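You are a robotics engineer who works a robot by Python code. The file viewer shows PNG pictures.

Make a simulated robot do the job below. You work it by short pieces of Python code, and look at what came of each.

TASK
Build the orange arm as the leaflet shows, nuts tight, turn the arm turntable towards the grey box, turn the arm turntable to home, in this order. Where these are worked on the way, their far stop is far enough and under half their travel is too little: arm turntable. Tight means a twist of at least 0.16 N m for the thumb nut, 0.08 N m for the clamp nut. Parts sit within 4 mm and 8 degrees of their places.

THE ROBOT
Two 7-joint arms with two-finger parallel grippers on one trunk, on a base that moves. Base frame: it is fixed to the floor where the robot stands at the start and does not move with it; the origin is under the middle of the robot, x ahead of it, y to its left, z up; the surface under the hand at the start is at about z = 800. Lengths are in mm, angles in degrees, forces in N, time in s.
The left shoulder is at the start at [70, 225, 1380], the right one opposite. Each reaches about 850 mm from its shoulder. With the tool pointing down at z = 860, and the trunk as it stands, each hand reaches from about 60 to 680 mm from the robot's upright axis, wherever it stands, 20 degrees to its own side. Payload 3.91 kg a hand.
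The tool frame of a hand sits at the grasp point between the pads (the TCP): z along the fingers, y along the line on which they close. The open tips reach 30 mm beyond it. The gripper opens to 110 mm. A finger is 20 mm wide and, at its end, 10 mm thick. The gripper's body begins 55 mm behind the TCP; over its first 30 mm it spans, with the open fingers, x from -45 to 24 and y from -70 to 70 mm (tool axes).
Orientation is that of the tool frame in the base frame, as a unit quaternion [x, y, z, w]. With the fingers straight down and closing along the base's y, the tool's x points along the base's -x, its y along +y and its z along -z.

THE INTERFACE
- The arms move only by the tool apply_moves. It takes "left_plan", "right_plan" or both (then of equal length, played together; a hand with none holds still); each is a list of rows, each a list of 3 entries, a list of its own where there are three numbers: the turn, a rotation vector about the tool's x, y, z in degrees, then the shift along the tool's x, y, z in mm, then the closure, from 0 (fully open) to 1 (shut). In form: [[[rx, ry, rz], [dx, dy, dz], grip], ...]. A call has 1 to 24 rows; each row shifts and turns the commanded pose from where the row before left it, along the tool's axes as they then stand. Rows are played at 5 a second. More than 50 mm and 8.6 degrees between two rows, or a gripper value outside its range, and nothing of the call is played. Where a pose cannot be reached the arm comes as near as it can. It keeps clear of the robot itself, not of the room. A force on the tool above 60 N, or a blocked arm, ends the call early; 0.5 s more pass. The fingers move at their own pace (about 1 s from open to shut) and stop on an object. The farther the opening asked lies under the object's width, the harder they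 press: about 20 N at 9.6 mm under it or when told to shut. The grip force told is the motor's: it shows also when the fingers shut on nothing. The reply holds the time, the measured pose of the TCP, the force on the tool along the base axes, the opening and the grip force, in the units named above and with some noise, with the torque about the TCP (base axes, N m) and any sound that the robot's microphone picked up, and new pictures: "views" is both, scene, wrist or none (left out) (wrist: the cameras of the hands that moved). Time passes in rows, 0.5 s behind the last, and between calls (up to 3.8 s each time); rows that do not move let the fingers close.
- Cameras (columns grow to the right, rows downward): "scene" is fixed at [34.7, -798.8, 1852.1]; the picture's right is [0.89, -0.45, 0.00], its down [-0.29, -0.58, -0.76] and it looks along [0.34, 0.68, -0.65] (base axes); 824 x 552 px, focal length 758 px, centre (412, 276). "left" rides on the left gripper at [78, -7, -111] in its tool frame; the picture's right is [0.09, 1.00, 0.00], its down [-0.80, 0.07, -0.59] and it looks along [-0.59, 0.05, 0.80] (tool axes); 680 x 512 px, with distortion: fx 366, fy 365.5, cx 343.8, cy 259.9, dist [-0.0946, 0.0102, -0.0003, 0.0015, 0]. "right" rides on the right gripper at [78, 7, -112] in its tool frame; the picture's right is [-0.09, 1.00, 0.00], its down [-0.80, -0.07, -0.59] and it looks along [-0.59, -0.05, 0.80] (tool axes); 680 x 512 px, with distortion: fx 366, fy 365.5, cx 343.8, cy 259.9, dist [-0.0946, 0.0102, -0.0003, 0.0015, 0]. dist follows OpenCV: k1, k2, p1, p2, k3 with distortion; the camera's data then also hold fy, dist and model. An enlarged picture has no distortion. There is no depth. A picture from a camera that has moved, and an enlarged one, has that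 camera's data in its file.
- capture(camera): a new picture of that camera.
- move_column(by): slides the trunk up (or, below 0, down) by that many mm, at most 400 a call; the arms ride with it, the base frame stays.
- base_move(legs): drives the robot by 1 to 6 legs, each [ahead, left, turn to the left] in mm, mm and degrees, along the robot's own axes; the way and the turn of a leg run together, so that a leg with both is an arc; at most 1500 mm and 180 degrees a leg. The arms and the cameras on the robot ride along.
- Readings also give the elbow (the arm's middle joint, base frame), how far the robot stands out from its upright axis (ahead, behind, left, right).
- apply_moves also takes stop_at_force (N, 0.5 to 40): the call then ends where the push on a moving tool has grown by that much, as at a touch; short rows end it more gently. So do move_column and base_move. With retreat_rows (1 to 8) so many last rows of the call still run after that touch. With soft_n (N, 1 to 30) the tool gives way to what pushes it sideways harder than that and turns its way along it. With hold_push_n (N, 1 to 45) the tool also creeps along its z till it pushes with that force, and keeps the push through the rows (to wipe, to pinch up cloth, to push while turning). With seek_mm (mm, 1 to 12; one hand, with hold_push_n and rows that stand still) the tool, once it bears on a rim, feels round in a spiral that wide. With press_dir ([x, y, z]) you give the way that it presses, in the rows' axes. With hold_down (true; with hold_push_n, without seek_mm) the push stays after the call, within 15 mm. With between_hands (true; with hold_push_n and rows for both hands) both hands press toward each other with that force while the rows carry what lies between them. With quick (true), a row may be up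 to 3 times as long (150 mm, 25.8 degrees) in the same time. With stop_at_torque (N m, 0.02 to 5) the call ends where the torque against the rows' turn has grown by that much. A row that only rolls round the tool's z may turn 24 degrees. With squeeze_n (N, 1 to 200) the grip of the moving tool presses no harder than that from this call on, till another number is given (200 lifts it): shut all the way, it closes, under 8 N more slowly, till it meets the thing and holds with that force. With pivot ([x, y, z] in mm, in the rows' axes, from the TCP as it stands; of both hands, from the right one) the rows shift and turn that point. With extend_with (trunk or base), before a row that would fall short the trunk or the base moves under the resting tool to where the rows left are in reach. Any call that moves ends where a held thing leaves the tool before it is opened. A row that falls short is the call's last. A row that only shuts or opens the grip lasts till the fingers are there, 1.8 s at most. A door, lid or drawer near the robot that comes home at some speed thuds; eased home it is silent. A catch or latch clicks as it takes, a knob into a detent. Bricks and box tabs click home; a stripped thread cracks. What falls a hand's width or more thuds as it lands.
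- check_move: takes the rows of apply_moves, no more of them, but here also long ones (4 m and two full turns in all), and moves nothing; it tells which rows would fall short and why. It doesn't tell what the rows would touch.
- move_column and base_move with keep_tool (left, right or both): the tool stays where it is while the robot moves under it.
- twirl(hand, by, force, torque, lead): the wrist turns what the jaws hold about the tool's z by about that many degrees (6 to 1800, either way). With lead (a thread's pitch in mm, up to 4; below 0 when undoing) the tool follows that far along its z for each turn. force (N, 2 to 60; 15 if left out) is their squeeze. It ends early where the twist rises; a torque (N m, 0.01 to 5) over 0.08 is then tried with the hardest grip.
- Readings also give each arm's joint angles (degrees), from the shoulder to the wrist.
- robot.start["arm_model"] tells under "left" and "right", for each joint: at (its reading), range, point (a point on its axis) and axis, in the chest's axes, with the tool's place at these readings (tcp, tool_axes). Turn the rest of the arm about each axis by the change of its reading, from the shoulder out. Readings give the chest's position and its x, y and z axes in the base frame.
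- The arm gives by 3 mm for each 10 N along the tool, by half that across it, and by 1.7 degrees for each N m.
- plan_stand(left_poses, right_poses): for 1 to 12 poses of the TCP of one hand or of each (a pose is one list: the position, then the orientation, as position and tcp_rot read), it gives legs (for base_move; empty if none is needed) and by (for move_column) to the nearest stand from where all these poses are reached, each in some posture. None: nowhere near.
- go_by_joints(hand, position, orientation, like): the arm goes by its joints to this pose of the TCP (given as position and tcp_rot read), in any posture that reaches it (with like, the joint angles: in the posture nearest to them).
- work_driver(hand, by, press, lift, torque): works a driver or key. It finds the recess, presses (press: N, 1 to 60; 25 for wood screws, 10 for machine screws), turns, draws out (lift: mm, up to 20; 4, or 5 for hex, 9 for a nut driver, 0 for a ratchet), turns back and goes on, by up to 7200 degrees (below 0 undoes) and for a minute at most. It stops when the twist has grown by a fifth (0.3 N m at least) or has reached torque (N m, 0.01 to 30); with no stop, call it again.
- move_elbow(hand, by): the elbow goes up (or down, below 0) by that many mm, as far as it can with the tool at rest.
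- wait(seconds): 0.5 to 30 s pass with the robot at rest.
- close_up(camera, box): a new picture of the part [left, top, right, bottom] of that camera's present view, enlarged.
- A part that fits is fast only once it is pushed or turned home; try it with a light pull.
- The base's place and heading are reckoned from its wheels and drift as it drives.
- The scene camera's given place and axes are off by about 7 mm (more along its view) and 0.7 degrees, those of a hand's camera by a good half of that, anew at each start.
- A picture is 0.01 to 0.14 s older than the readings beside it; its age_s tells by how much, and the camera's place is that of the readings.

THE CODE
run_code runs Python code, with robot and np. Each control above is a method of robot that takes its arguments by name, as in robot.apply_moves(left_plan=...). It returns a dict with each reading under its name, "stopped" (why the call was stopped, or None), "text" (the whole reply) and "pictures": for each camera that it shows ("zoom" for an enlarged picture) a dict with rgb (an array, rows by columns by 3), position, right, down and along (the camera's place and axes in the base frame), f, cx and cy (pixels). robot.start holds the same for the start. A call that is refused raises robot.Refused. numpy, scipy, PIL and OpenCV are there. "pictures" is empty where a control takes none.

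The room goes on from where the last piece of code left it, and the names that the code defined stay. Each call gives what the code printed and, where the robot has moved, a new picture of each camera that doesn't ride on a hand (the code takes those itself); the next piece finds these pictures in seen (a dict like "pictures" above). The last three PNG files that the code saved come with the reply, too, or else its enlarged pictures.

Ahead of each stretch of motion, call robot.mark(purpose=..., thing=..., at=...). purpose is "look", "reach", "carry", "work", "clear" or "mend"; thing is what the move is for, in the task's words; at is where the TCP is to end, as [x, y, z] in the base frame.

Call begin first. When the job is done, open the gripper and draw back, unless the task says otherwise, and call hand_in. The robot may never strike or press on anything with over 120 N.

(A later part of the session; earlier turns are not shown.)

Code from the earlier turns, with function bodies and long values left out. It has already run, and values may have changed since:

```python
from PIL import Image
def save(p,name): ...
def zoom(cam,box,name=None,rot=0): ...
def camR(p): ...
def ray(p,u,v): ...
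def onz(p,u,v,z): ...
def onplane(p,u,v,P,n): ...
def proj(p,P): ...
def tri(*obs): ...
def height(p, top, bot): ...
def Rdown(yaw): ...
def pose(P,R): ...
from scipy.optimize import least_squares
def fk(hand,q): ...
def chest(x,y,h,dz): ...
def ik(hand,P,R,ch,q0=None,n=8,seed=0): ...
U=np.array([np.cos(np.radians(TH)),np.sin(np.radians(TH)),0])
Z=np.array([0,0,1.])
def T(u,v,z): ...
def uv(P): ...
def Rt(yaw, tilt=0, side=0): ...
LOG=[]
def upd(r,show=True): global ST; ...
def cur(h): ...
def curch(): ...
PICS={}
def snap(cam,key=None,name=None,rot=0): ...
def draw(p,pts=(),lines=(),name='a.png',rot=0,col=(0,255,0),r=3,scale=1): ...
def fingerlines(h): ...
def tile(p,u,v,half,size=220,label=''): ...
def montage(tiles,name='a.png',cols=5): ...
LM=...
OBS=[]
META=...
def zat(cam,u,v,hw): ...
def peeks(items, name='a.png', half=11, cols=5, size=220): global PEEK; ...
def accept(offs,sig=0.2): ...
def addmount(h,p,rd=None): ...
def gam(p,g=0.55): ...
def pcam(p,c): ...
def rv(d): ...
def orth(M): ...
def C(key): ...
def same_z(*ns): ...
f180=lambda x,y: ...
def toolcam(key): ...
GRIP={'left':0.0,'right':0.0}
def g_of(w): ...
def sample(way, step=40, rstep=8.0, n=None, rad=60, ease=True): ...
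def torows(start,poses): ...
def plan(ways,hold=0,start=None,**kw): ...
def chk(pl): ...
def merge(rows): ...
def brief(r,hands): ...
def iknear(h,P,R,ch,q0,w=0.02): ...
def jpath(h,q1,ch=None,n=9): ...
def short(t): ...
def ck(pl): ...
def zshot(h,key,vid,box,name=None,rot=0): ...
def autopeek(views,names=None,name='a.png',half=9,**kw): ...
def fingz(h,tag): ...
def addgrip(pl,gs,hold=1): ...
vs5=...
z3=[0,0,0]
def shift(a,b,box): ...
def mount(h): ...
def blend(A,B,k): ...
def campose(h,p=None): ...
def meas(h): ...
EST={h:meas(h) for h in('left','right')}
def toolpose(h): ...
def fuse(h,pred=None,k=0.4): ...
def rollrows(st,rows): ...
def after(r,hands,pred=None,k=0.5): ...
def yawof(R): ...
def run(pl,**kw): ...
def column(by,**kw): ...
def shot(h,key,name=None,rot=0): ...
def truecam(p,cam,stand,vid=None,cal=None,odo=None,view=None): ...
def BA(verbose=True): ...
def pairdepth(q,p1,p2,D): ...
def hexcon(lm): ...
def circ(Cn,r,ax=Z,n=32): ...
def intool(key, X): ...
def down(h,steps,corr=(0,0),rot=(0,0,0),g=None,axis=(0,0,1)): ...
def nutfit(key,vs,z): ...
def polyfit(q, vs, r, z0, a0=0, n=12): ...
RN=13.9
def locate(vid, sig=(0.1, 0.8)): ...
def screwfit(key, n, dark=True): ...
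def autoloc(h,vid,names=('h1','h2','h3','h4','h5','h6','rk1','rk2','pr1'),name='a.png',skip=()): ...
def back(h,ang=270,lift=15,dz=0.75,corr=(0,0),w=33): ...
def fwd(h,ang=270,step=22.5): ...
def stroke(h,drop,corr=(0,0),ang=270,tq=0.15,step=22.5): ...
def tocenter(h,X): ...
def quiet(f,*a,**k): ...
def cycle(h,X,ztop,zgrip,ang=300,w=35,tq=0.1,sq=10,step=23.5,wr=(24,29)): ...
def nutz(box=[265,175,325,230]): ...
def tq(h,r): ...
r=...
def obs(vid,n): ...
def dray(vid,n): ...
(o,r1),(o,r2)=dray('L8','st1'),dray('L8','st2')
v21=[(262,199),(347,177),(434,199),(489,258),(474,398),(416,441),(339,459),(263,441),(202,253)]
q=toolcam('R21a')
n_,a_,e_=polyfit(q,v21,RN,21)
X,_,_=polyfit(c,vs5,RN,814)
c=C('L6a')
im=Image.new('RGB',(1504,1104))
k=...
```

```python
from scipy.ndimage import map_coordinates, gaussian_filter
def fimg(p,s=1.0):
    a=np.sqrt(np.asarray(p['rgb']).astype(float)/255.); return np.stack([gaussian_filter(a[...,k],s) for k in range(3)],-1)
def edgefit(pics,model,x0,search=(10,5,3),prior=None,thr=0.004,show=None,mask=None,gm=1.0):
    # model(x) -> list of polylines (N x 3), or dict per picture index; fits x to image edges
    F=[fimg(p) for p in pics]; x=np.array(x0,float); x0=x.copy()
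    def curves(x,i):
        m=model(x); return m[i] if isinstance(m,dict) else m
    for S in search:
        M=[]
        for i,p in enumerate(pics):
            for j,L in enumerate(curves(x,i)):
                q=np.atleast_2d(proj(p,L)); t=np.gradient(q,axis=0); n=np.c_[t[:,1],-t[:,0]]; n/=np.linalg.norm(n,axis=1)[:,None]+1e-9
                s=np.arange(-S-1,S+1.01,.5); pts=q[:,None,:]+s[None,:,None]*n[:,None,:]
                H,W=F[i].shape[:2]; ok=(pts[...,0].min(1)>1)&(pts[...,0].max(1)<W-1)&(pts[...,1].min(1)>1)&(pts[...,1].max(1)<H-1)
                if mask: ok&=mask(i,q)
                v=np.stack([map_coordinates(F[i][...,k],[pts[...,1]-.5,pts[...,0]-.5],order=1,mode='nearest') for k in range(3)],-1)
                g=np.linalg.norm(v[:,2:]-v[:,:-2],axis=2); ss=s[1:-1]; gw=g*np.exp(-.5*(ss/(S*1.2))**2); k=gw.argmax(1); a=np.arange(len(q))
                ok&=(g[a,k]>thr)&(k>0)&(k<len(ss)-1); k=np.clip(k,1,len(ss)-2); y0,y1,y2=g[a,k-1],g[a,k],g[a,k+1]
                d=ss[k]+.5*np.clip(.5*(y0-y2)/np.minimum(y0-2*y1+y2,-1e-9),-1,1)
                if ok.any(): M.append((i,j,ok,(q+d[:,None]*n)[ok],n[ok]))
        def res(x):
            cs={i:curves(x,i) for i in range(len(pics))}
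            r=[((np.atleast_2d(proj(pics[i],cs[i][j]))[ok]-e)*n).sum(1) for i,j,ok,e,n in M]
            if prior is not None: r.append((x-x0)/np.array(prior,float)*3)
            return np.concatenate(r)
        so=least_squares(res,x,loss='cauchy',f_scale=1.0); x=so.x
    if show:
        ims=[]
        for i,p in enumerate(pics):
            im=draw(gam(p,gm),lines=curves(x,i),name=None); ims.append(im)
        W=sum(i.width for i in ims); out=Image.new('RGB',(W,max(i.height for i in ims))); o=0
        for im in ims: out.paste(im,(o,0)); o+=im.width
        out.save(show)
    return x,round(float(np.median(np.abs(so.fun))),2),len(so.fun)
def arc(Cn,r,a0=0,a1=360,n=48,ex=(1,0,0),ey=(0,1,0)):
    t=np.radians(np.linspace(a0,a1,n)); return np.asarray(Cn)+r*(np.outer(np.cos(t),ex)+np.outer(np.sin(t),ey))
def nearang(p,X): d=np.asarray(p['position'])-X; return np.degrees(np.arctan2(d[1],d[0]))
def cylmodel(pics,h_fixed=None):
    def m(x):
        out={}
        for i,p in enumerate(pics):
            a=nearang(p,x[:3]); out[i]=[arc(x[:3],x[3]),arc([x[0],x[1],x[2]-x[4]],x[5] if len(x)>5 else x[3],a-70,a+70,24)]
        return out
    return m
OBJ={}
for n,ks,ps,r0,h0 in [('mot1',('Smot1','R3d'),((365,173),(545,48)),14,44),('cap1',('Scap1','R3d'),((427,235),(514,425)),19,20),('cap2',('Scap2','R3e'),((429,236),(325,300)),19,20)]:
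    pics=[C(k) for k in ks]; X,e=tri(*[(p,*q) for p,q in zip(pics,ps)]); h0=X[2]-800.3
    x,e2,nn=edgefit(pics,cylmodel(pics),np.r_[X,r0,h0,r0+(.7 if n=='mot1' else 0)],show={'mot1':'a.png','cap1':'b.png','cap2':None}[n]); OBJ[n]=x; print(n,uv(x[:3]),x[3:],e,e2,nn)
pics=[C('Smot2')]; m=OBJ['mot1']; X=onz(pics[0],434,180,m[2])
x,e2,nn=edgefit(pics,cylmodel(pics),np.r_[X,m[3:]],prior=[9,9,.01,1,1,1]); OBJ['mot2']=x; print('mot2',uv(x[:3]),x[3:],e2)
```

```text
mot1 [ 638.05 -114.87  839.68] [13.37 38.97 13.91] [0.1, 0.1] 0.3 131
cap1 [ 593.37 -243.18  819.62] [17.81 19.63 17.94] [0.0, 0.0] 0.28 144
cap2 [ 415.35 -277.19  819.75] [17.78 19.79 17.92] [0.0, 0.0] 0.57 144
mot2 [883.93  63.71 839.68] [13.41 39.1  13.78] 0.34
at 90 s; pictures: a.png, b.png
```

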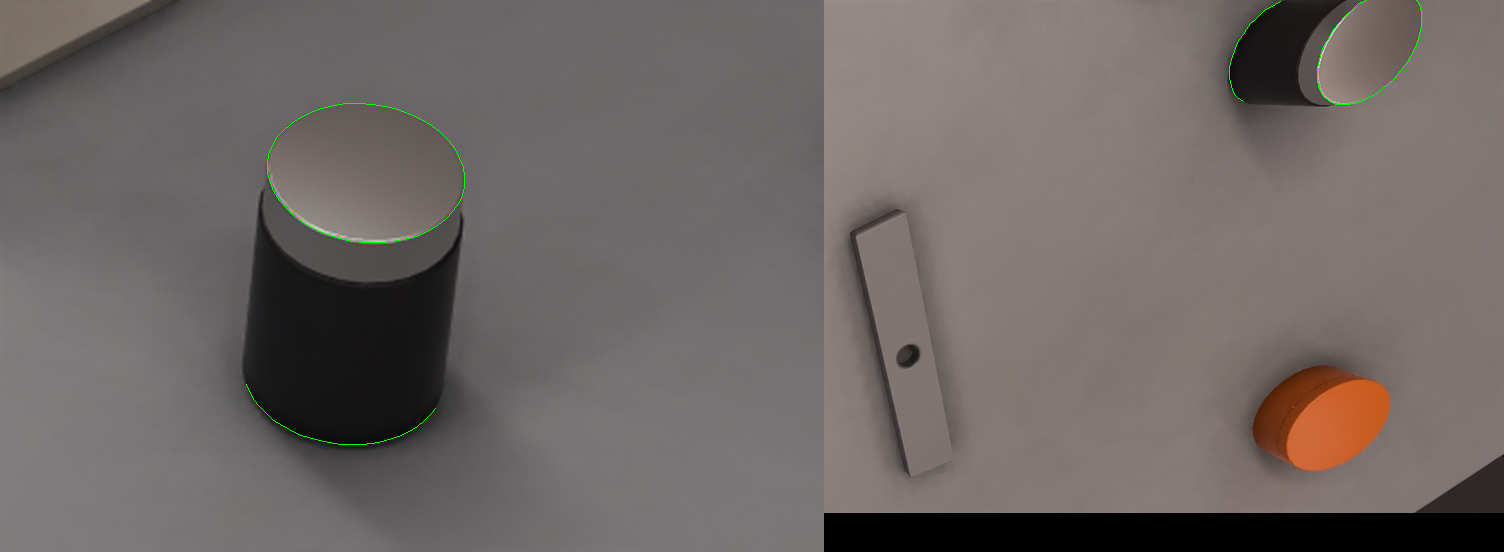

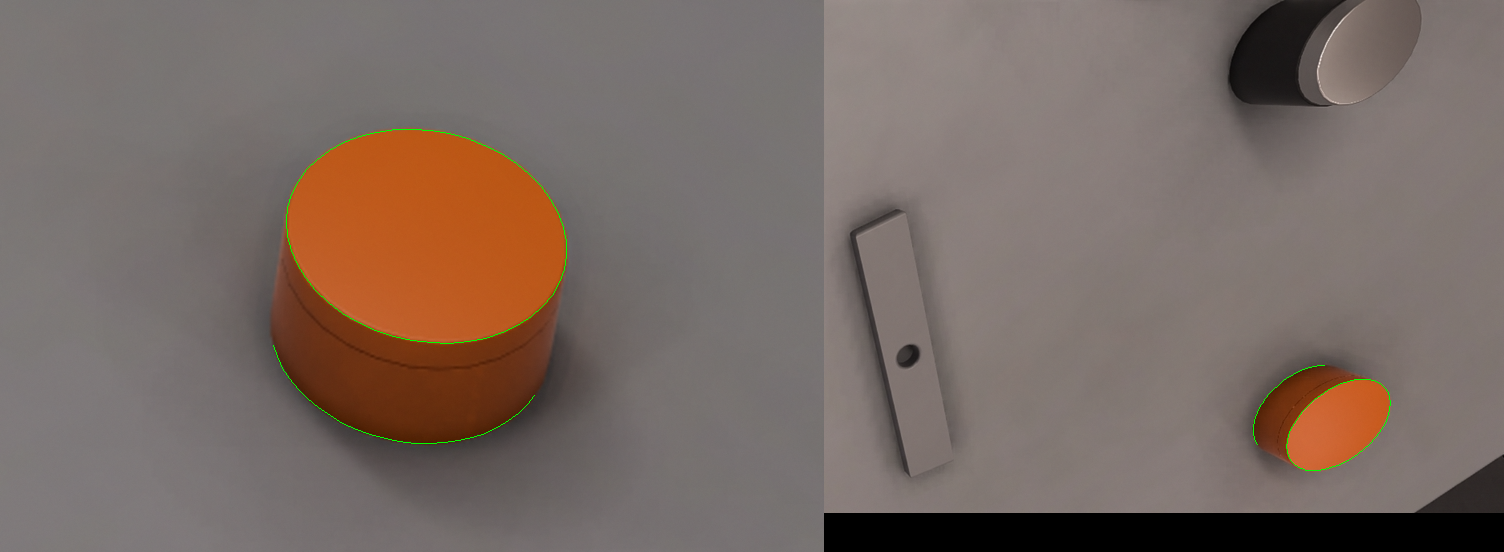

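```python
P,R=EST['right']
robot.mark(purpose='clear',thing='thumb nut',at=(P+50*Z).tolist())
r=run({'right_plan':[[z3,z3,g_of(29.5)],[z3,[0,0,-6],g_of(29.5)],[z3,[0,0,-14],g_of(29.5)],[z3,[0,0,-26],g_of(29.5)]]})
M1=OBJ['mot1'][:3]
wr=[(T(545,330,985),Rt(102),g_of(40)),(T(615,-80,975),Rt(102),g_of(48)),(M1*[1,1,0]+Z*905,)]
wl=[(T(297,434,945),Rt(-115)),(LM['st1']*[1,1,0]+Z*964,Rt(-18))]
pl=plan({'right':wr,'left':wl},rad=35,hold=1); ok=ck(pl)
if ok and not r['stopped']:
    robot.mark(purpose='carry',thing='thumb nut (left hand); right hand reaches for the motor',at=(LM['st1']*[1,1,0]+Z*919).tolist())
    run(pl); autoloc('left','L22',name='c.png'); snap('left',name='a.png'); shot('right','R22','b.png')
    print(intool('L22',LM['st1']))
```

```text
t=92.2 stopped=None
 right: uv=[525.7 422.  965.1] F=[0.0, 0.0, 0.4] M=[-0.02, -0.01, 0.02] w=29.4 gf=0.0 q=[59.4, 6.8, -93.6, 84.5, -79.6, -29.5, 70.7] elbow=[ 496.  142. 1277.] 
 chest [ 176.  384. 1432.] ["right joints allow a turn about the tool's z of: [100.0, -280.0]", 'stops so far: 1, the hardest at 83 N']
  est right [525.2 421.4 964.5] yaw 107.3 z [-0.002, -0.005, -1.0]
21 every row is in reach
t=97.7 stopped=None
 right: uv=[ 632.2 -115.3  904.9] F=[0.4, -0.2, 0.0] M=[0.01, 0.02, -0.01] w=47.4 gf=0.1 q=[68.0, 55.5, -112.8, 57.5, -47.9, 9.3, 8.4] elbow=[ 409.  -79. 1358.]
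 left: uv=[413.4 420.3 964.5] F=[-0.2, 0.9, -0.6] M=[0.01, 0.05, 0.01] w=27.2 gf=19.5 q=[62.6, 20.3, -108.7, 113.4, -73.8, -34.7, 152.6] elbow=[ 493.  693. 1294.] 
 chest [ 177.  380. 1431.] ["left joints allow a turn about the tool's z of: [350.0, -20.0]", "right joints allow a turn about the tool's z of: [190.0, -200.0]", 'stops so far: 1, the hardest at 83 N']
  est right [ 632.2 -115.4  904.4] yaw 101.8 z [0.003, -0.002, -1.0]
  est left [415.1 421.1 964.1] yaw -18.0 z [-0.002, -0.0, -1.0]
view [-0.    0.02 -0.   -0.27 -0.59 -0.24] res [-0.3  0.2 -0.2  0.5  0.3 -0.3  0.1 -0.6]
[-0.95  1.12 68.2 ]
at 98 s; pictures: scene, c.png, a.png, b.png
```

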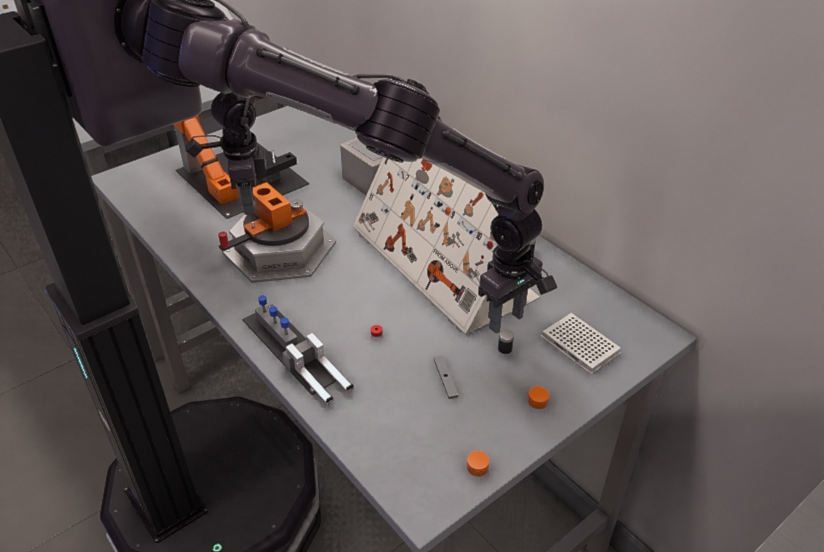

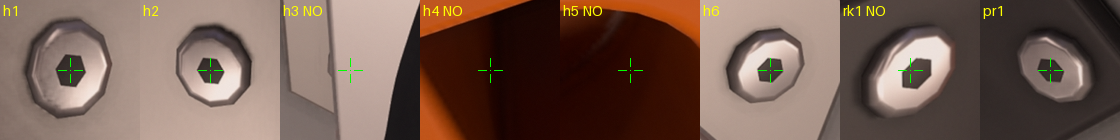

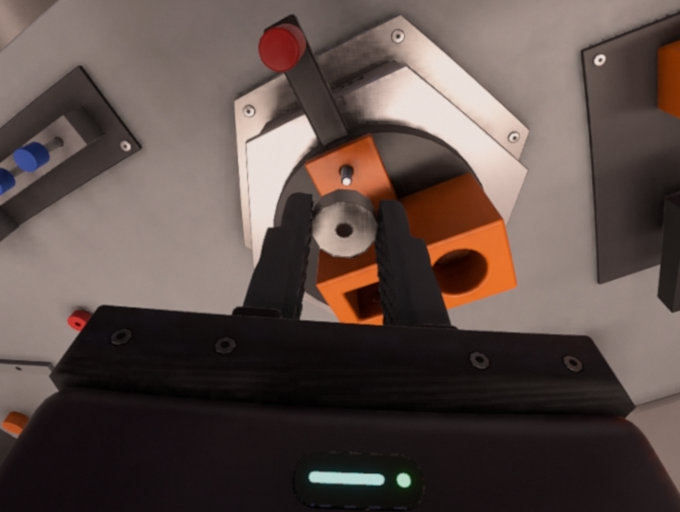

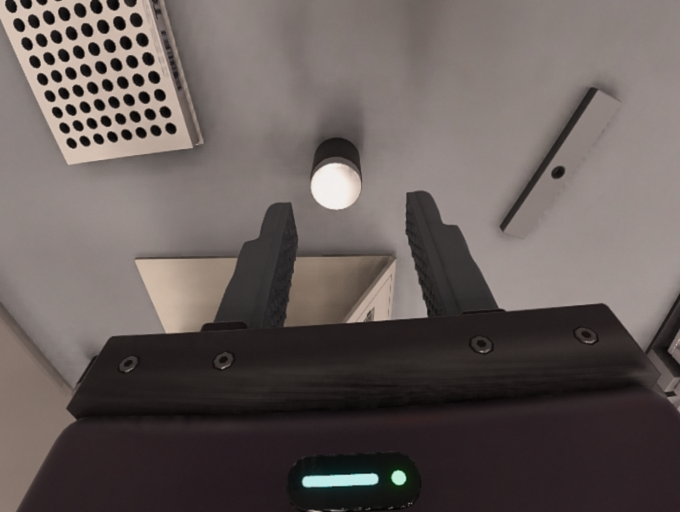

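```python
zshot('left','L22a','L22',[285,160,405,265],'a.png')
zshot('right','R22a','R22',[285,125,390,220]); zshot('right','R22p','R22',[0,0,230,175],'b.png'); zshot('right','R22b','R22',[480,80,640,245])
pics=[C('R22a')]; x,e,nn=edgefit(pics,cylmodel(pics),OBJ['mot1'],prior=[5,5,.5,.1,.2,.1],search=(20,8,3),show='c.png'); print(uv(x[:3]),x[3:],e,intool('R22',x[:3]))
M1t=intool('R22',x[:3])
print(proj(C('L22a'),LM['st1']))
```

```text
[ 639.25 -113.69  839.67] [13.06 38.96 13.91] 0.3 [-1.84 -6.91 64.72]
[347.93 110.02]
at 98 s; pictures: a.png, b.png, c.png
```

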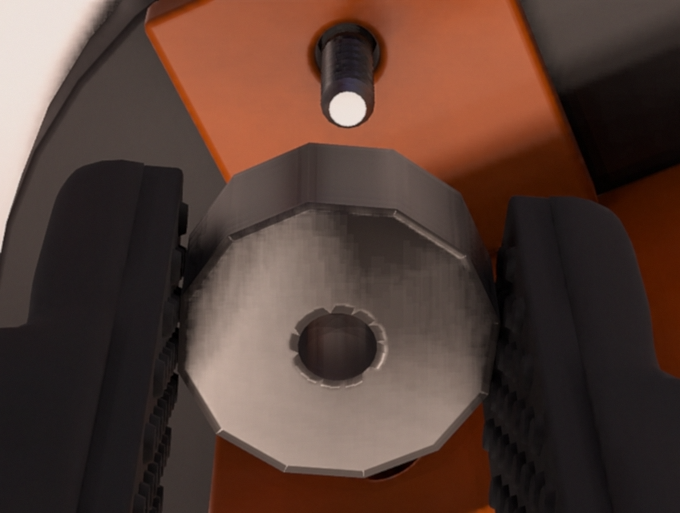

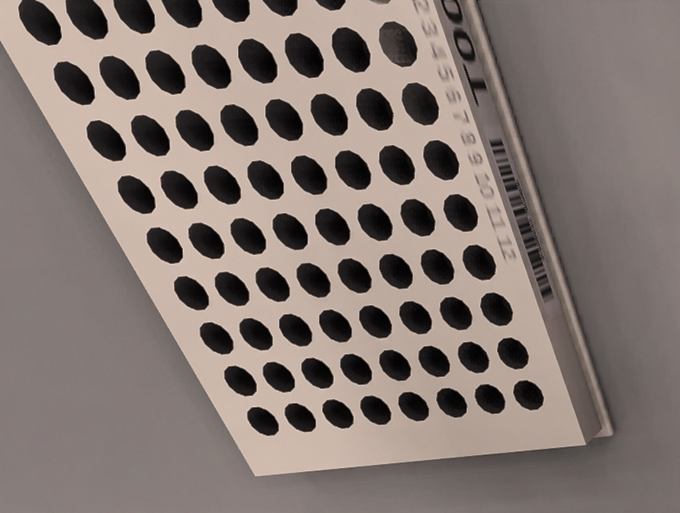

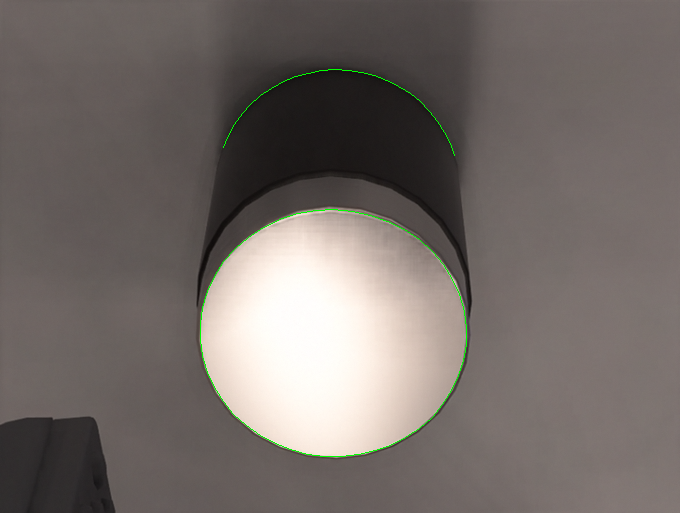

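```python
nl,a_,e_=polyfit(toolcam('L22a'),[(307,202),(396,207),(467,256),(436,450),(365,477),(285,473),(217,435),(229,237)],RN,19); print(nl,e_)
pics=[C('L4a')]
X=onz(pics[0],354,186,854.3)
x,e,nn=edgefit(pics,lambda x:[arc([x[0],x[1],854.3],x[2])],[X[0],X[1],15.5],show='a.png'); print(uv([x[0],x[1],854.3]),x[2],e)
HC=np.array([x[0],x[1],854.3])
for key,p_ in [('L4a',(353,239)),('L6a',(353,302))]:
    c=C(key); print(key,[uv(onplane(c,*p_,HC-r_*U,U)).round(1) for r_ in(14.4,15)])
c=C('L4a'); print('square hole bottom',[uv(onplane(c,330,398,T(u_,0,0),U)).round(1) for u_ in(796.8,797.5)])
```

```text
[ 0.33 -0.12 17.33] 0.23
[855.98 709.82 854.3 ] 15.743376429265737 0.62
L4a [array([841.6, 708. , 827.6]), array([841. , 707.8, 824.7])]
L6a [array([841.6, 709.2, 826.8]), array([841. , 709.1, 825.6])]
square hole bottom [array([796.8, 709.4, 815.4]), array([797.5, 709.4, 817.1])]
at 98 s; pictures: a.png
```

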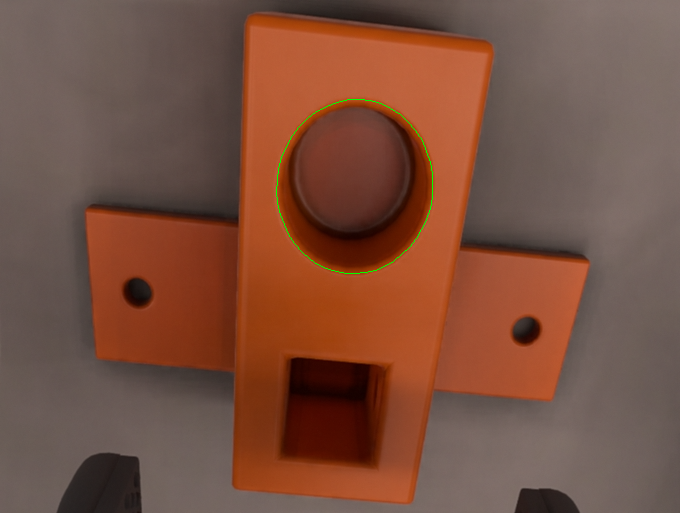

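```python
robot.mark(purpose='carry',thing='thumb nut (left hand); right hand grips the motor',at=(LM['st1']*[1,1,0]+Z*919).tolist())
pl={**down('right',[12,16,12,3.7],corr=(-1.8,-6.9),g=g_of(42)),**down('left',[10,10,8,4],corr=(-0.65,1.15))}
pl=addgrip(pl,{},1)
run(pl)
autoloc('left','L23',['h1','h2','h6','pr1'],name=None); print(intool('L23',LM['st1']))
shot('right','R23'); zshot('right','R23a','R23',[285,170,410,290])
def fitcyl(key,x0,name='a.png',prior=(5,5,.7,.1,.2,.1),bottom=True,search=(20,8,3)):
    pics=[toolcam(key)]
    def m(x):
        a=nearang(pics[0],x[:3]); return [arc(x[:3],x[3])]+([arc([x[0],x[1],x[2]+x[4]],x[5],a-70,a+70,24)] if bottom else [])
    x,e,nn=edgefit(pics,m,x0,prior=prior,search=search,show=name); print('cyl',x,e,nn); return x
x=fitcyl('R23a',[0,0,21,13.15,39,13.9])
```

```text
t=98.8 stopped=None
 right: uv=[ 639.9 -112.7  859.1] F=[-0.4, -1.0, 0.0] M=[0.0, -0.02, -0.03] w=42.3 gf=0.0 q=[61.3, 46.4, -112.8, 43.5, -43.9, 14.4, 7.7] elbow=[ 427.  -50. 1319.]
 left: uv=[416.  421.3 934.6] F=[-0.5, -0.4, -0.7] M=[0.0, 0.03, 0.0] w=27.2 gf=19.7 q=[59.8, 20.3, -110.7, 108.4, -68.4, -36.6, 146.6] elbow=[ 488.  693. 1284.] 
 chest [ 177.  380. 1431.] ["left joints allow a turn about the tool's z of: [340.0, -30.0]", "right joints allow a turn about the tool's z of: [360.0, -200.0]", 'stops so far: 1, the hardest at 83 N']
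  est right [ 639.5 -113.4  860.4] yaw 101.7 z [0.001, -0.001, -1.0]
  est left [416.4 421.6 932.9] yaw -17.9 z [-0.002, -0.0, -1.0]
view [ 0.02  0.01 -0.02 -0.22 -0.61 -0.08] res [-0.3  0.3 -0.3  0.5  0.4 -0.3  0.1 -0.6]
[ 0.03 -0.09 37.14]
cyl [ 0.83  1.55 21.   13.04 39.   14.02] 0.46 58
at 99 s; pictures: scene, a.png
```

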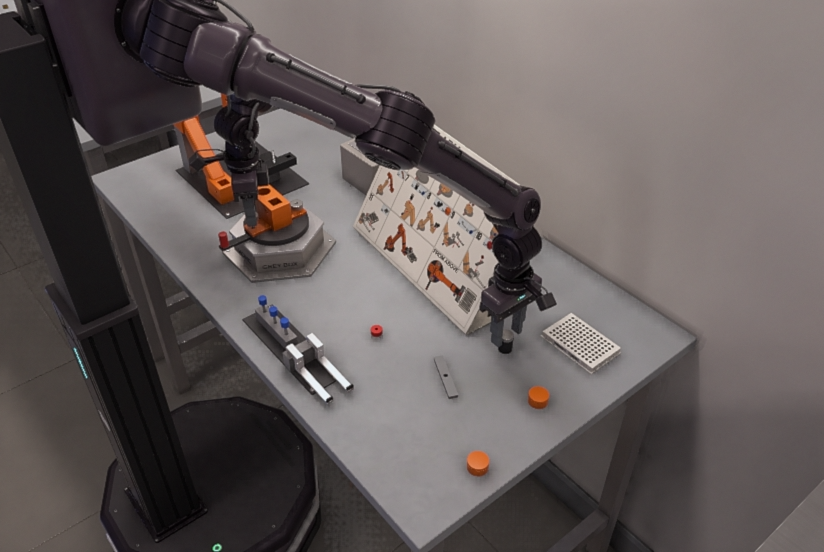

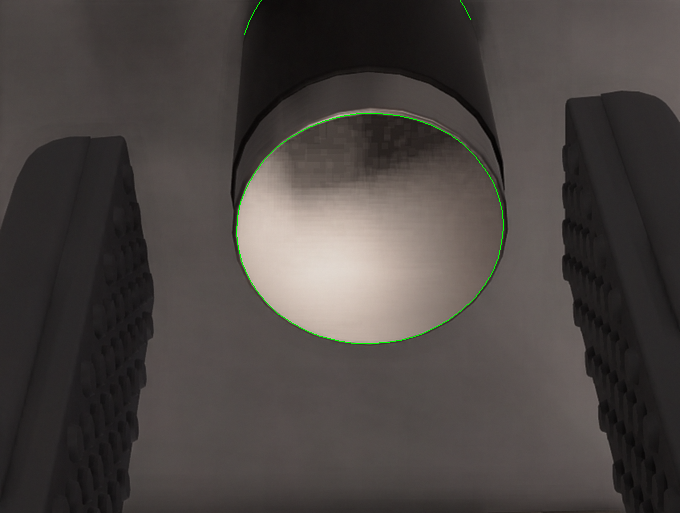

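```python
run({'right_plan':[[z3,[0.9,1.5,0],GRIP['right']],[z3,z3,GRIP['right']],[z3,z3,1.0]]})
shot('right','R24'); zshot('right','R24a','R24',[285,140,410,270]); xm=fitcyl('R24a',[0,0,20.7,13.1,39,13.9])
robot.mark(purpose='carry',thing='thumb nut',at=(LM['st1']*[1,1,0]+Z*919).tolist())
r=run(down('left',[1.5,1.5,1,1,1,1,1.5,1.5,1.5,1.5,1.5,1,1,1,1],corr=(0.3,0)),stop_at_force=4)
autoloc('left','L24',['h1','h2','h6','pr1'],name=None); print(intool('L24',LM['st1']))
zshot('left','L24a','L24',[285,160,405,265],'b.png'); zshot('scene','Sn24','S',[222,200,282,240],'c.png');
```

```text
t=100.3 stopped=None
 right: uv=[ 639.4 -114.7  859.8] F=[-0.2, -0.8, 1.3] M=[-0.02, 0.0, -0.01] w=26.6 gf=20.0 q=[61.2, 46.2, -112.9, 42.9, -44.0, 14.9, 7.4] elbow=[ 428.  -47. 1315.] 
 chest [ 177.  380. 1431.] ["right joints allow a turn about the tool's z of: [360.0, -200.0]", 'stops so far: 1, the hardest at 83 N']
  est right [ 638.7 -114.4  860.1] yaw 101.7 z [-0.0, -0.0, -1.0]
cyl [-0.16 -0.06 20.39 13.12 39.   13.91] 0.54 75
t=103.3 stopped=stopped in row 12 (left hand): the force on the tool changed by as much as was asked; the commanded pose now lies on the row's line, as far along as the tool got
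 left: uv=[416.2 420.3 919.1] F=[-1.2, -1.6, -2.1] M=[-0.06, -0.01, -0.01] w=27.2 gf=20.3 q=[58.5, 20.3, -111.4, 106.1, -65.7, -37.1, 143.6] elbow=[ 483.  693. 1275.] 
 chest [ 176.  381. 1432.] ["left joints allow a turn about the tool's z of: [340.0, -40.0]", 'stops so far: 1, the hardest at 83 N', "stopped in row 12 (left hand): the force on the tool changed by as much as was asked; the commanded pose now lies on the row's line, as far along as the tool got"]
  est left [416.5 420.7 918.8] yaw -18.0 z [-0.005, -0.002, -1.0]
view [ 0.05  0.02  0.01 -0.41  0.13 -0.03] res [-0.3  0.3 -0.   0.3  0.5 -0.3 -0.  -0.5]
[ 0.15 -0.   23.13]
at 103 s; pictures: scene, a.png, b.png, c.png
```

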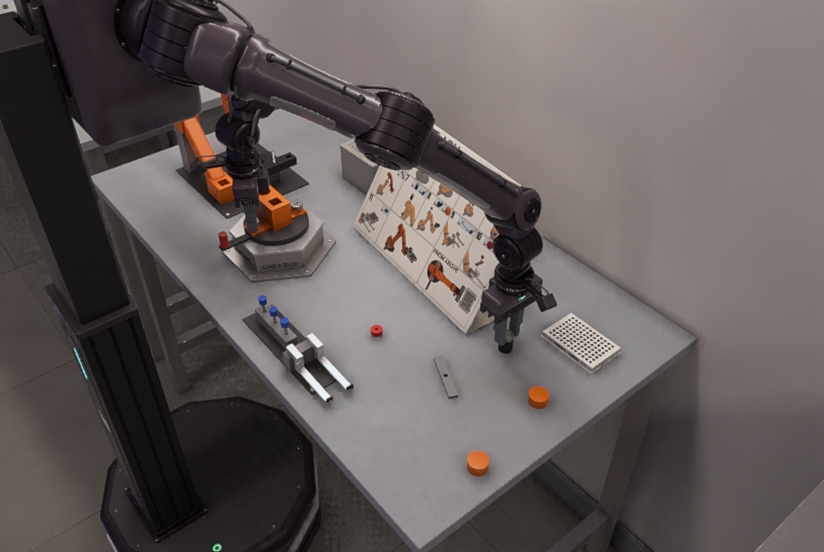

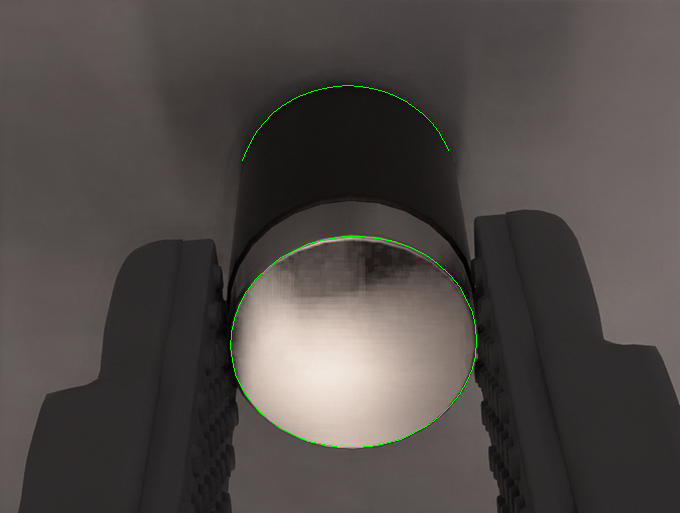

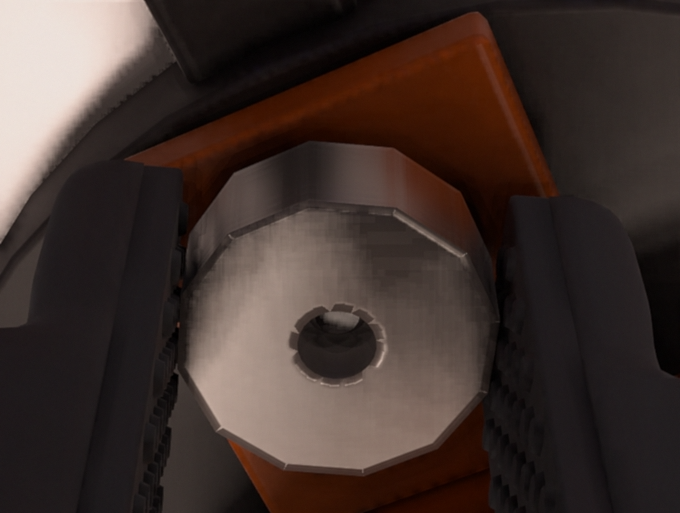

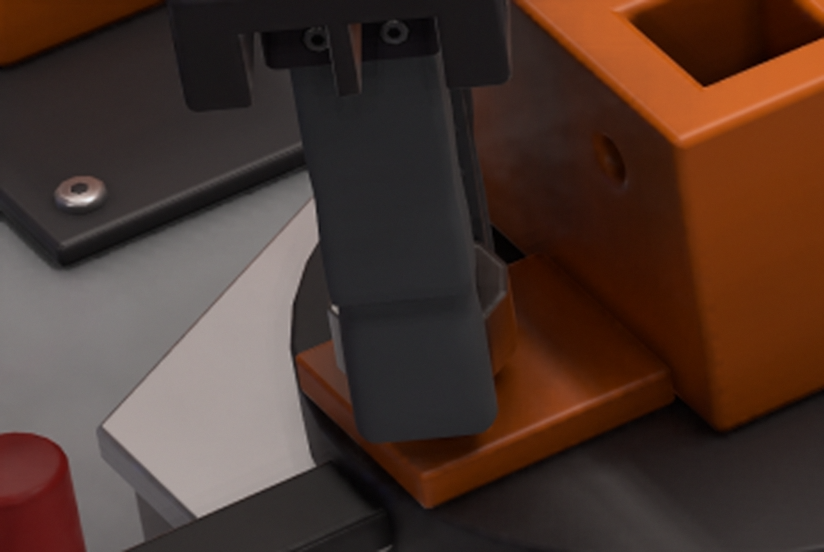

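```python
robot.mark(purpose='work',thing='thumb nut',at=(LM['st1']*[1,1,0]+Z*916).tolist())
ck({'left_plan':fwd('left',300,23.5)['left_plan']})
r=quiet(run,fwd('left',300,23.5),stop_at_torque=0.14); tq('left',r); print(r['left_joint angles'],uv(r['left_elbow']),uv(EST['left'][0]))
if not r['stopped']:
    s,r=cycle('left',LM['st1'],936,918,sq=200,tq=0.14); print(s); tq('left',r); print(r['left_joint angles'],uv(r['left_elbow']),uv(EST['left'][0]))
shot('left','L25'); zshot('left','L25a','L25',[285,160,405,265],'b.png'); zshot('scene','Sn25','S',[222,200,282,240],'c.png');
```

```text
13 every row is in reach
106.2 yaw 42.0 F [-1.4, -3.1, -5.9] M [-0.08, -0.05, 0.01] w 27.2 19.9 None
[75.5, 8.6, -131.4, 107.9, -51.2, -26.3, -144.2] [ 528.63  633.33 1344.7 ] [416.73 420.91 918.86]
ok
115.7 yaw 42.0 F [-0.3, -2.2, 1.7] M [-0.1, -0.02, 0.04] w 25.3 20.0 None
[75.8, 8.1, -131.9, 107.8, -50.7, -26.1, -143.9] [ 527.14  632.11 1345.6 ] [416.13 420.92 918.68]
at 116 s; pictures: scene, b.png, c.png
```

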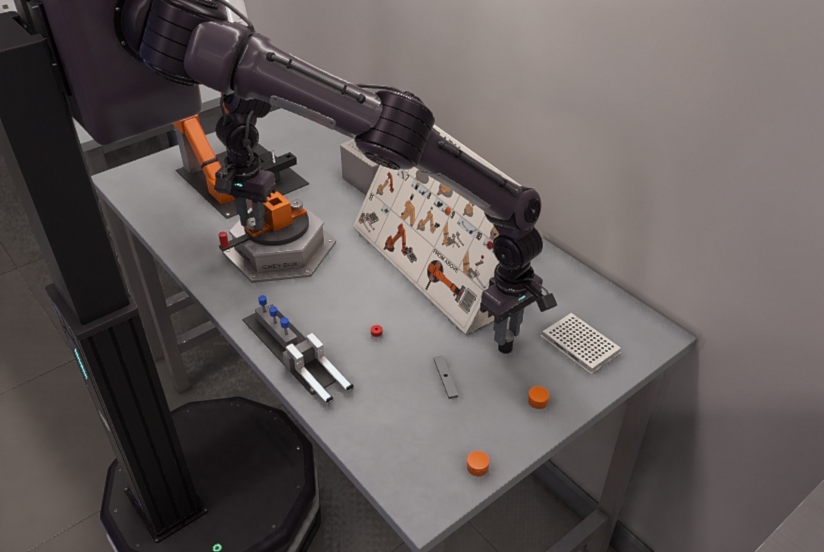

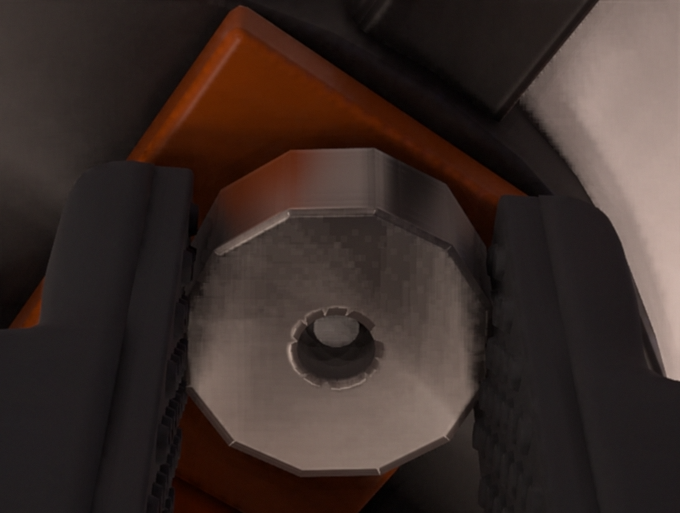

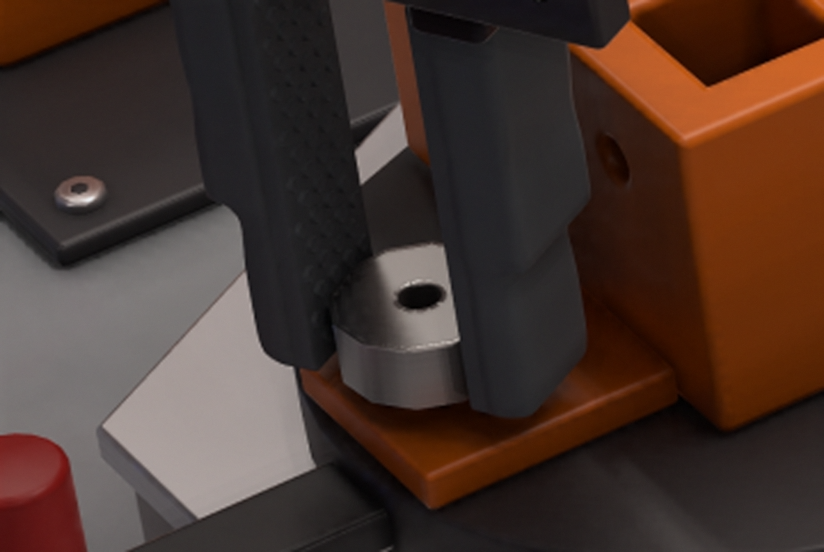

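```python
s,r=cycle('left',LM['st1'],936,917.4,sq=200,tq=0.12,step=13); print(s); tq('left',r)
if s=='ok':
    s,r=cycle('left',LM['st1'],936,917,sq=200,tq=0.12,step=7,ang=168); print(s); tq('left',r)
shot('left','L26'); zshot('left','L26a','L26',[285,160,405,265],'b.png'); zshot('scene','Sn26','S',[222,200,282,240],'c.png');
```

```text
ok
127.4 yaw 41.9 F [3.1, -2.7, -0.7] M [-0.05, -0.04, 0.03] w 26.9 19.4 None
ok
137.0 yaw 42.2 F [-0.5, 0.1, 1.8] M [-0.01, -0.05, 0.11] w 27.2 20.1 None
at 137 s; pictures: scene, b.png, c.png
```

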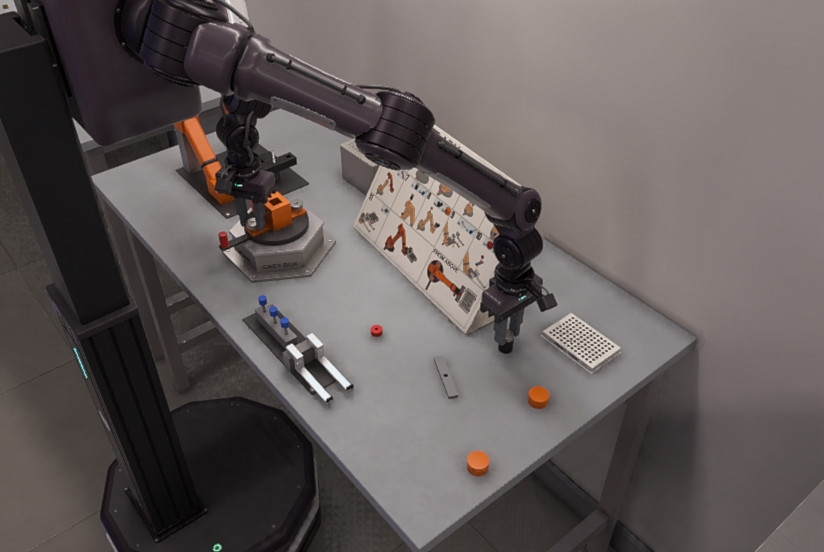

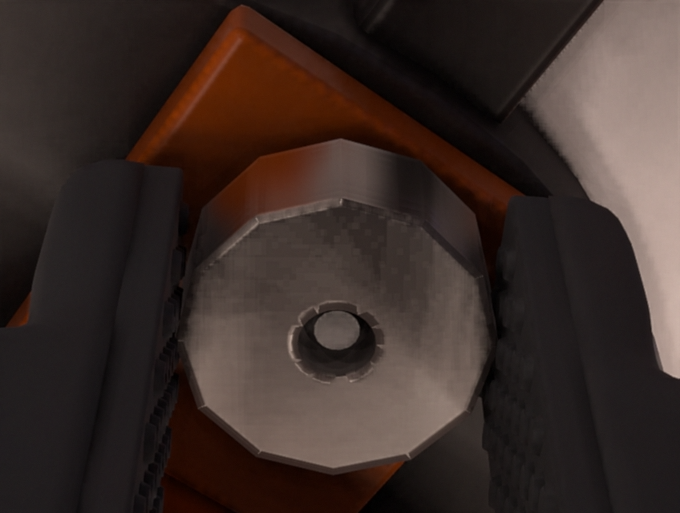

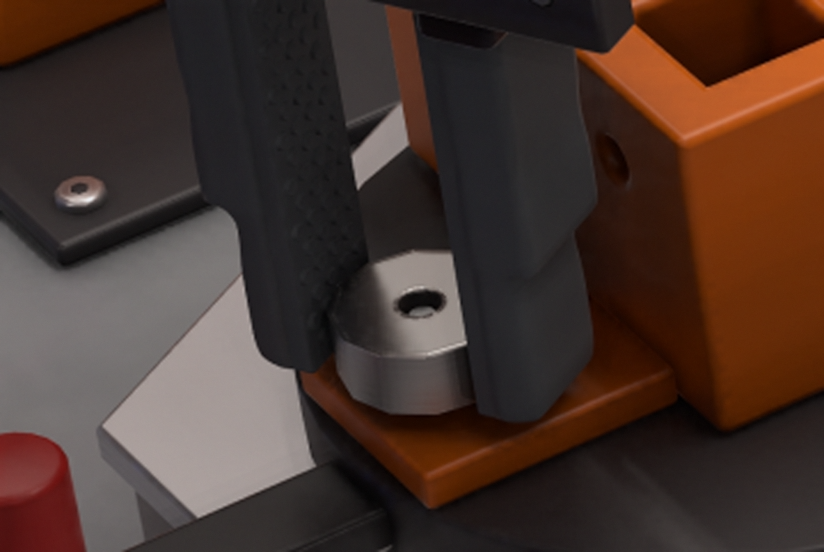

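```python
for i in range(5):
    r=quiet(run,fwd('left',8,4)); tq('left',r)
    if r['left_moment'][2]>0.25: break
shot('left','L27'); zshot('left','L27a','L27',[285,160,405,265],'b.png'); print(LOG[-1][-400:])
```

```text
137.6 yaw 34.2 F [-2.6, -0.5, 0.5] M [-0.01, 0.05, 0.05] w 26.7 19.9 None
138.3 yaw 26.1 F [-2.2, 1.9, 1.3] M [0.0, 0.08, -0.02] w 26.0 19.7 None
139.1 yaw 18.3 F [0.0, 0.3, -0.5] M [0.02, -0.01, 0.2] w 25.5 20.0 None
139.8 yaw 10.4 F [-0.1, 0.8, 1.0] M [-0.02, -0.03, 0.27] w 25.5 20.4 None
14.9, 7.4]
right_elbow: [430.5, 39.3, 1318.8]
left joints allow a turn about the tool's z of: [10.0, -360.0]
trunk travel left (down, up): [-928.0, 12.0]
robot x, y, heading: [83.6, 411.2, 12.1]
stands out: [528.0, 265.0, 292.0, 599.0]
chest position: [93.4, 408.9, 1431.6]
chest axes: [[0.9792, 0.2026, -0.0039], [-0.2026, 0.9793, 0.002], [0.0042, -0.0011, 1.0]]
stops so far: 1, the hardest at 83 N
at 140 s; pictures: scene, b.png
```

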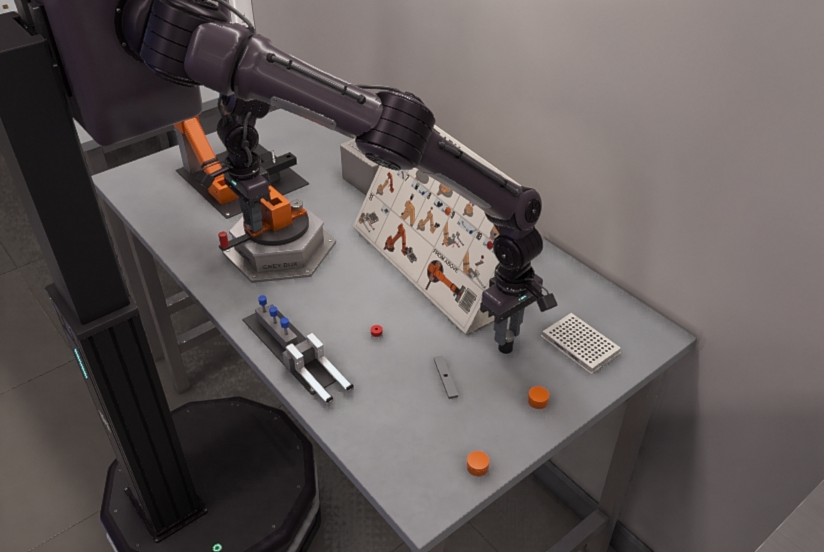

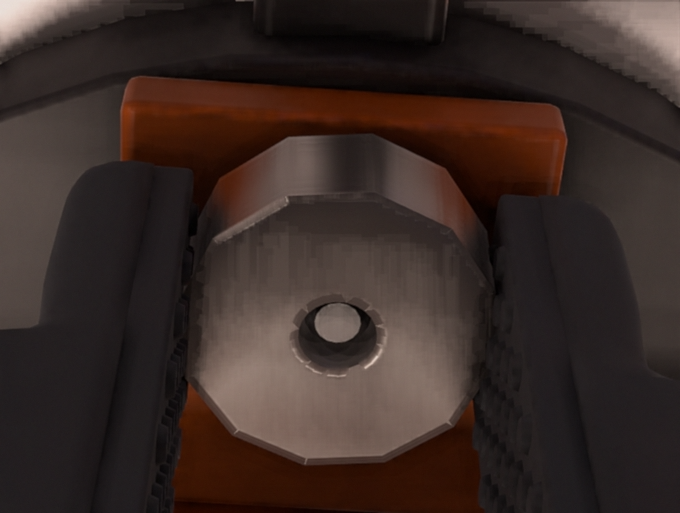

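```python
A,B,K,B2=C('L1a'),C('L2a'),C('Srack'),C('L2b')
def t_(n,*o):
    X,e=tri(*o); print(n,uv(X).round(1),e); return X
t_('ua +u+v',(A,*f180(283,5)),(B,339,268),(K,305,22)); t_('ua -u+v',(A,*f180(297,103)),(B,261,396)); t_('ua -u-v',(A,*f180(443,123)),(B,423,448)); t_('ua +u-v',(B,506,331),(K,345,52))
t_('ua head bottom -u+v',(A,*f180(262,154)),(B,249,318)); t_('head bottom +u+v',(A,*f180(256,55)),(B,317,194)); t_('head bottom +u-v',(B,468,255),(K,353,115))
print('sock',[uv(onz(B,*p,997)).round(1).tolist() for p in [(359,316),(443,347),(402,413),(321,385)]])
print('pin hole',uv(onplane(B,413,269,T(611.5,0,0),U)),uv(onplane(A,*f180(352,129),T(565.5,0,0),U)))
t_('rack sock top -u+v',(A,*f180(148,219)),(B,162,132),(K,256,235))
print('rack sock bottom',uv(onz(K,292,312,804)),uv(onz(K,343,294,804)),uv(onz(B,194,17,804)),uv(onz(B,283,53,804)),uv(onz(A,*f180(148,238),804)),uv(onz(A,*f180(207,249),804)))
t_('fa +u+v',(A,*f180(58,320)),(B2,72,266)); t_('fa -u+v',(A,*f180(46,480)),(B2,36,367)); t_('fa +u-v',(A,*f180(320,345)),(B2,343,348)); t_('fa hole',(A,*f180(125,405)),(B2,126,341))
print('fa rack',uv(onz(B2,207,68,804)),uv(onz(B2,292,95,804)),uv(onz(K,123,364,804)))
zshot('scene','Srack2','S',[165,75,285,215],'a.png');
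```

```text
ua +u+v [ 608.4  799.2 1000.2] [0.6, 1.2, 1.3]
ua -u+v [ 563.8  800.4 1002.8] [0.4, 0.4]
ua -u-v [562.9 746.7 998.1] [0.4, 0.4]
ua +u-v [ 608.4  748.  1000. ] [0.4, 0.4]
ua head bottom -u+v [562.3 801.9 958.6] [0.6, 0.6]
head bottom +u+v [608.7 801.4 959.4] [0.0, 0.0]
head bottom +u-v [608.2 748.7 956.9] [0.2, 0.2]
sock [[595.0, 785.9, 997.0], [595.4, 759.5, 997.0], [571.0, 758.1, 997.0], [570.5, 784.6, 997.0]]
pin hole [611.5  777.93 992.65] [565.5  773.33 981.65]
rack sock top -u+v [567.6 837.4 845.7] [1.9, 1.3, 1.0]
rack sock bottom [568.32 801.79 804.  ] [605.69 800.1  804.  ] [603.41 837.35 804.  ] [604.9  796.75 804.  ] [567.87 835.27 804.  ] [564.44 799.83 804.  ]
fa +u+v [492.9 879.5 966.2] [0.2, 0.2]
fa -u+v [448.7 879.2 966.5] [0.2, 0.2]
fa +u-v [493.  790.3 963.9] [0.4, 0.4]
fa hole [470.1 855.7 965.7] [0.1, 0.1]
fa rack [488.   851.43 804.  ] [490.36 812.94 804.  ] [453.06 815.35 804.  ]
at 140 s; pictures: a.png
```

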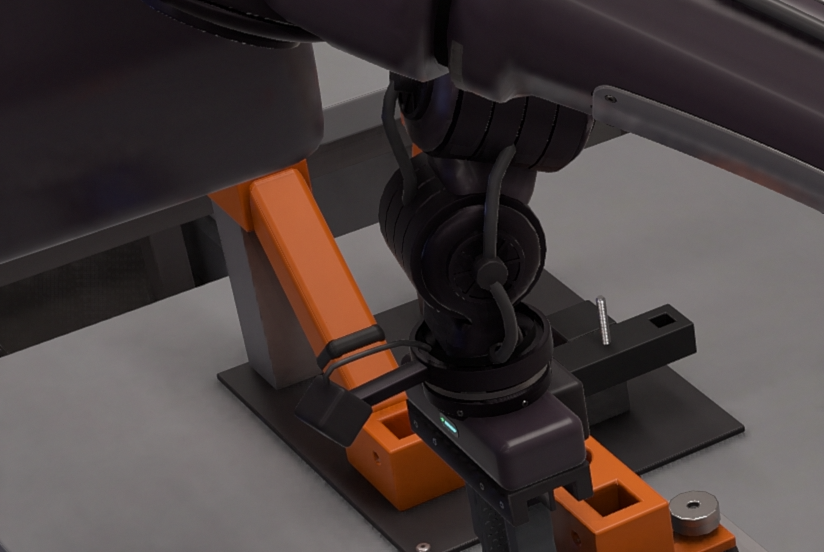

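```python
P,R=EST['left']
robot.mark(purpose='clear',thing='thumb nut',at=(P+50*Z).tolist())
run({'left_plan':[[z3,z3,g_of(38)]]})
HOLE=T(469.3,459.3,930.3)
P,R=EST['left']; Pr,Rr=EST['right']
wl=[(P+55*Z,Rt(25)),(T(440,530,1045),Rt(130),g_of(55)),(T(560,740,1075),Rt(-120),g_of(68)),(T(586,786,1060),Rt(-78))]
wr=[(Pr+110*Z,),(T(600,-40,1000),Rt(102)),(HOLE+T(0,0,95),Rt(102))]
pl=plan({'left':wl,'right':wr},rad=40,rstep=15,step=38,hold=1)
print(max(np.linalg.norm(r_[0]) for r_ in pl['left_plan']),max(np.linalg.norm(r_[1]) for r_ in pl['right_plan']))
if ck(pl):
    robot.mark(purpose='carry',thing='motor (right hand); left hand reaches for the upper arm',at=(HOLE+T(0,0,33)).tolist())
    run(pl,quick=True)
    autoloc('right','R28',name='c.png'); snap('right',name='a.png'); autoloc('left','L28',name=None); snap('left',name='b.png')
```

```text
t=141.2 stopped=None
 left: uv=[416.4 421.1 918. ] F=[-0.8, 1.1, -0.3] M=[0.01, 0.01, 0.04] w=38.3 gf=0.1 q=[81.6, 1.7, -138.5, 108.6, -44.8, -22.1, -170.3] elbow=[ 536.  602. 1374.] 
 chest [ 176.  381. 1432.] ["left joints allow a turn about the tool's z of: [10.0, -360.0]", 'stops so far: 1, the hardest at 83 N']
  est left [416.9 421.5 917.7] yaw 10.3 z [-0.002, 0.001, -1.0]
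14.672884316328078 37.71560058220209
21 every row is in reach
t=146.6 stopped=None
 left: uv=[ 586.1  785.7 1061.1] F=[-0.5, -0.2, 0.6] M=[0.0, 0.02, 0.01] w=68.2 gf=0.0 q=[95.6, 75.1, -117.1, 102.0, -68.1, -2.9, 25.8] elbow=[ 338.  894. 1433.]
 right: uv=[ 471.4  458.3 1021.2] F=[0.1, -0.2, -0.8] M=[-0.02, -0.01, -0.01] w=26.5 gf=20.0 q=[81.3, -4.1, -110.9, 98.2, -71.2, -11.7, 101.7] elbow=[ 533.  196. 1382.] 
 chest [ 175.  386. 1433.] ["left joints allow a turn about the tool's z of: [200.0, -140.0]", "right joints allow a turn about the tool's z of: [70.0, -170.0]", 'stops so far: 1, the hardest at 83 N']
  est left [ 586.4  785.7 1060.4] yaw -78.3 z [0.003, -0.002, -1.0]
  est right [ 470.9  458.7 1021.1] yaw 102.0 z [0.003, -0.003, -1.0]
view [0. 0. 0. 0. 0. 0.] res []
view [-0.06 -0.02 -0.01  0.19 -0.57  0.05] res [0.  0.1]
at 147 s; pictures: scene, c.png, a.png, b.png
```

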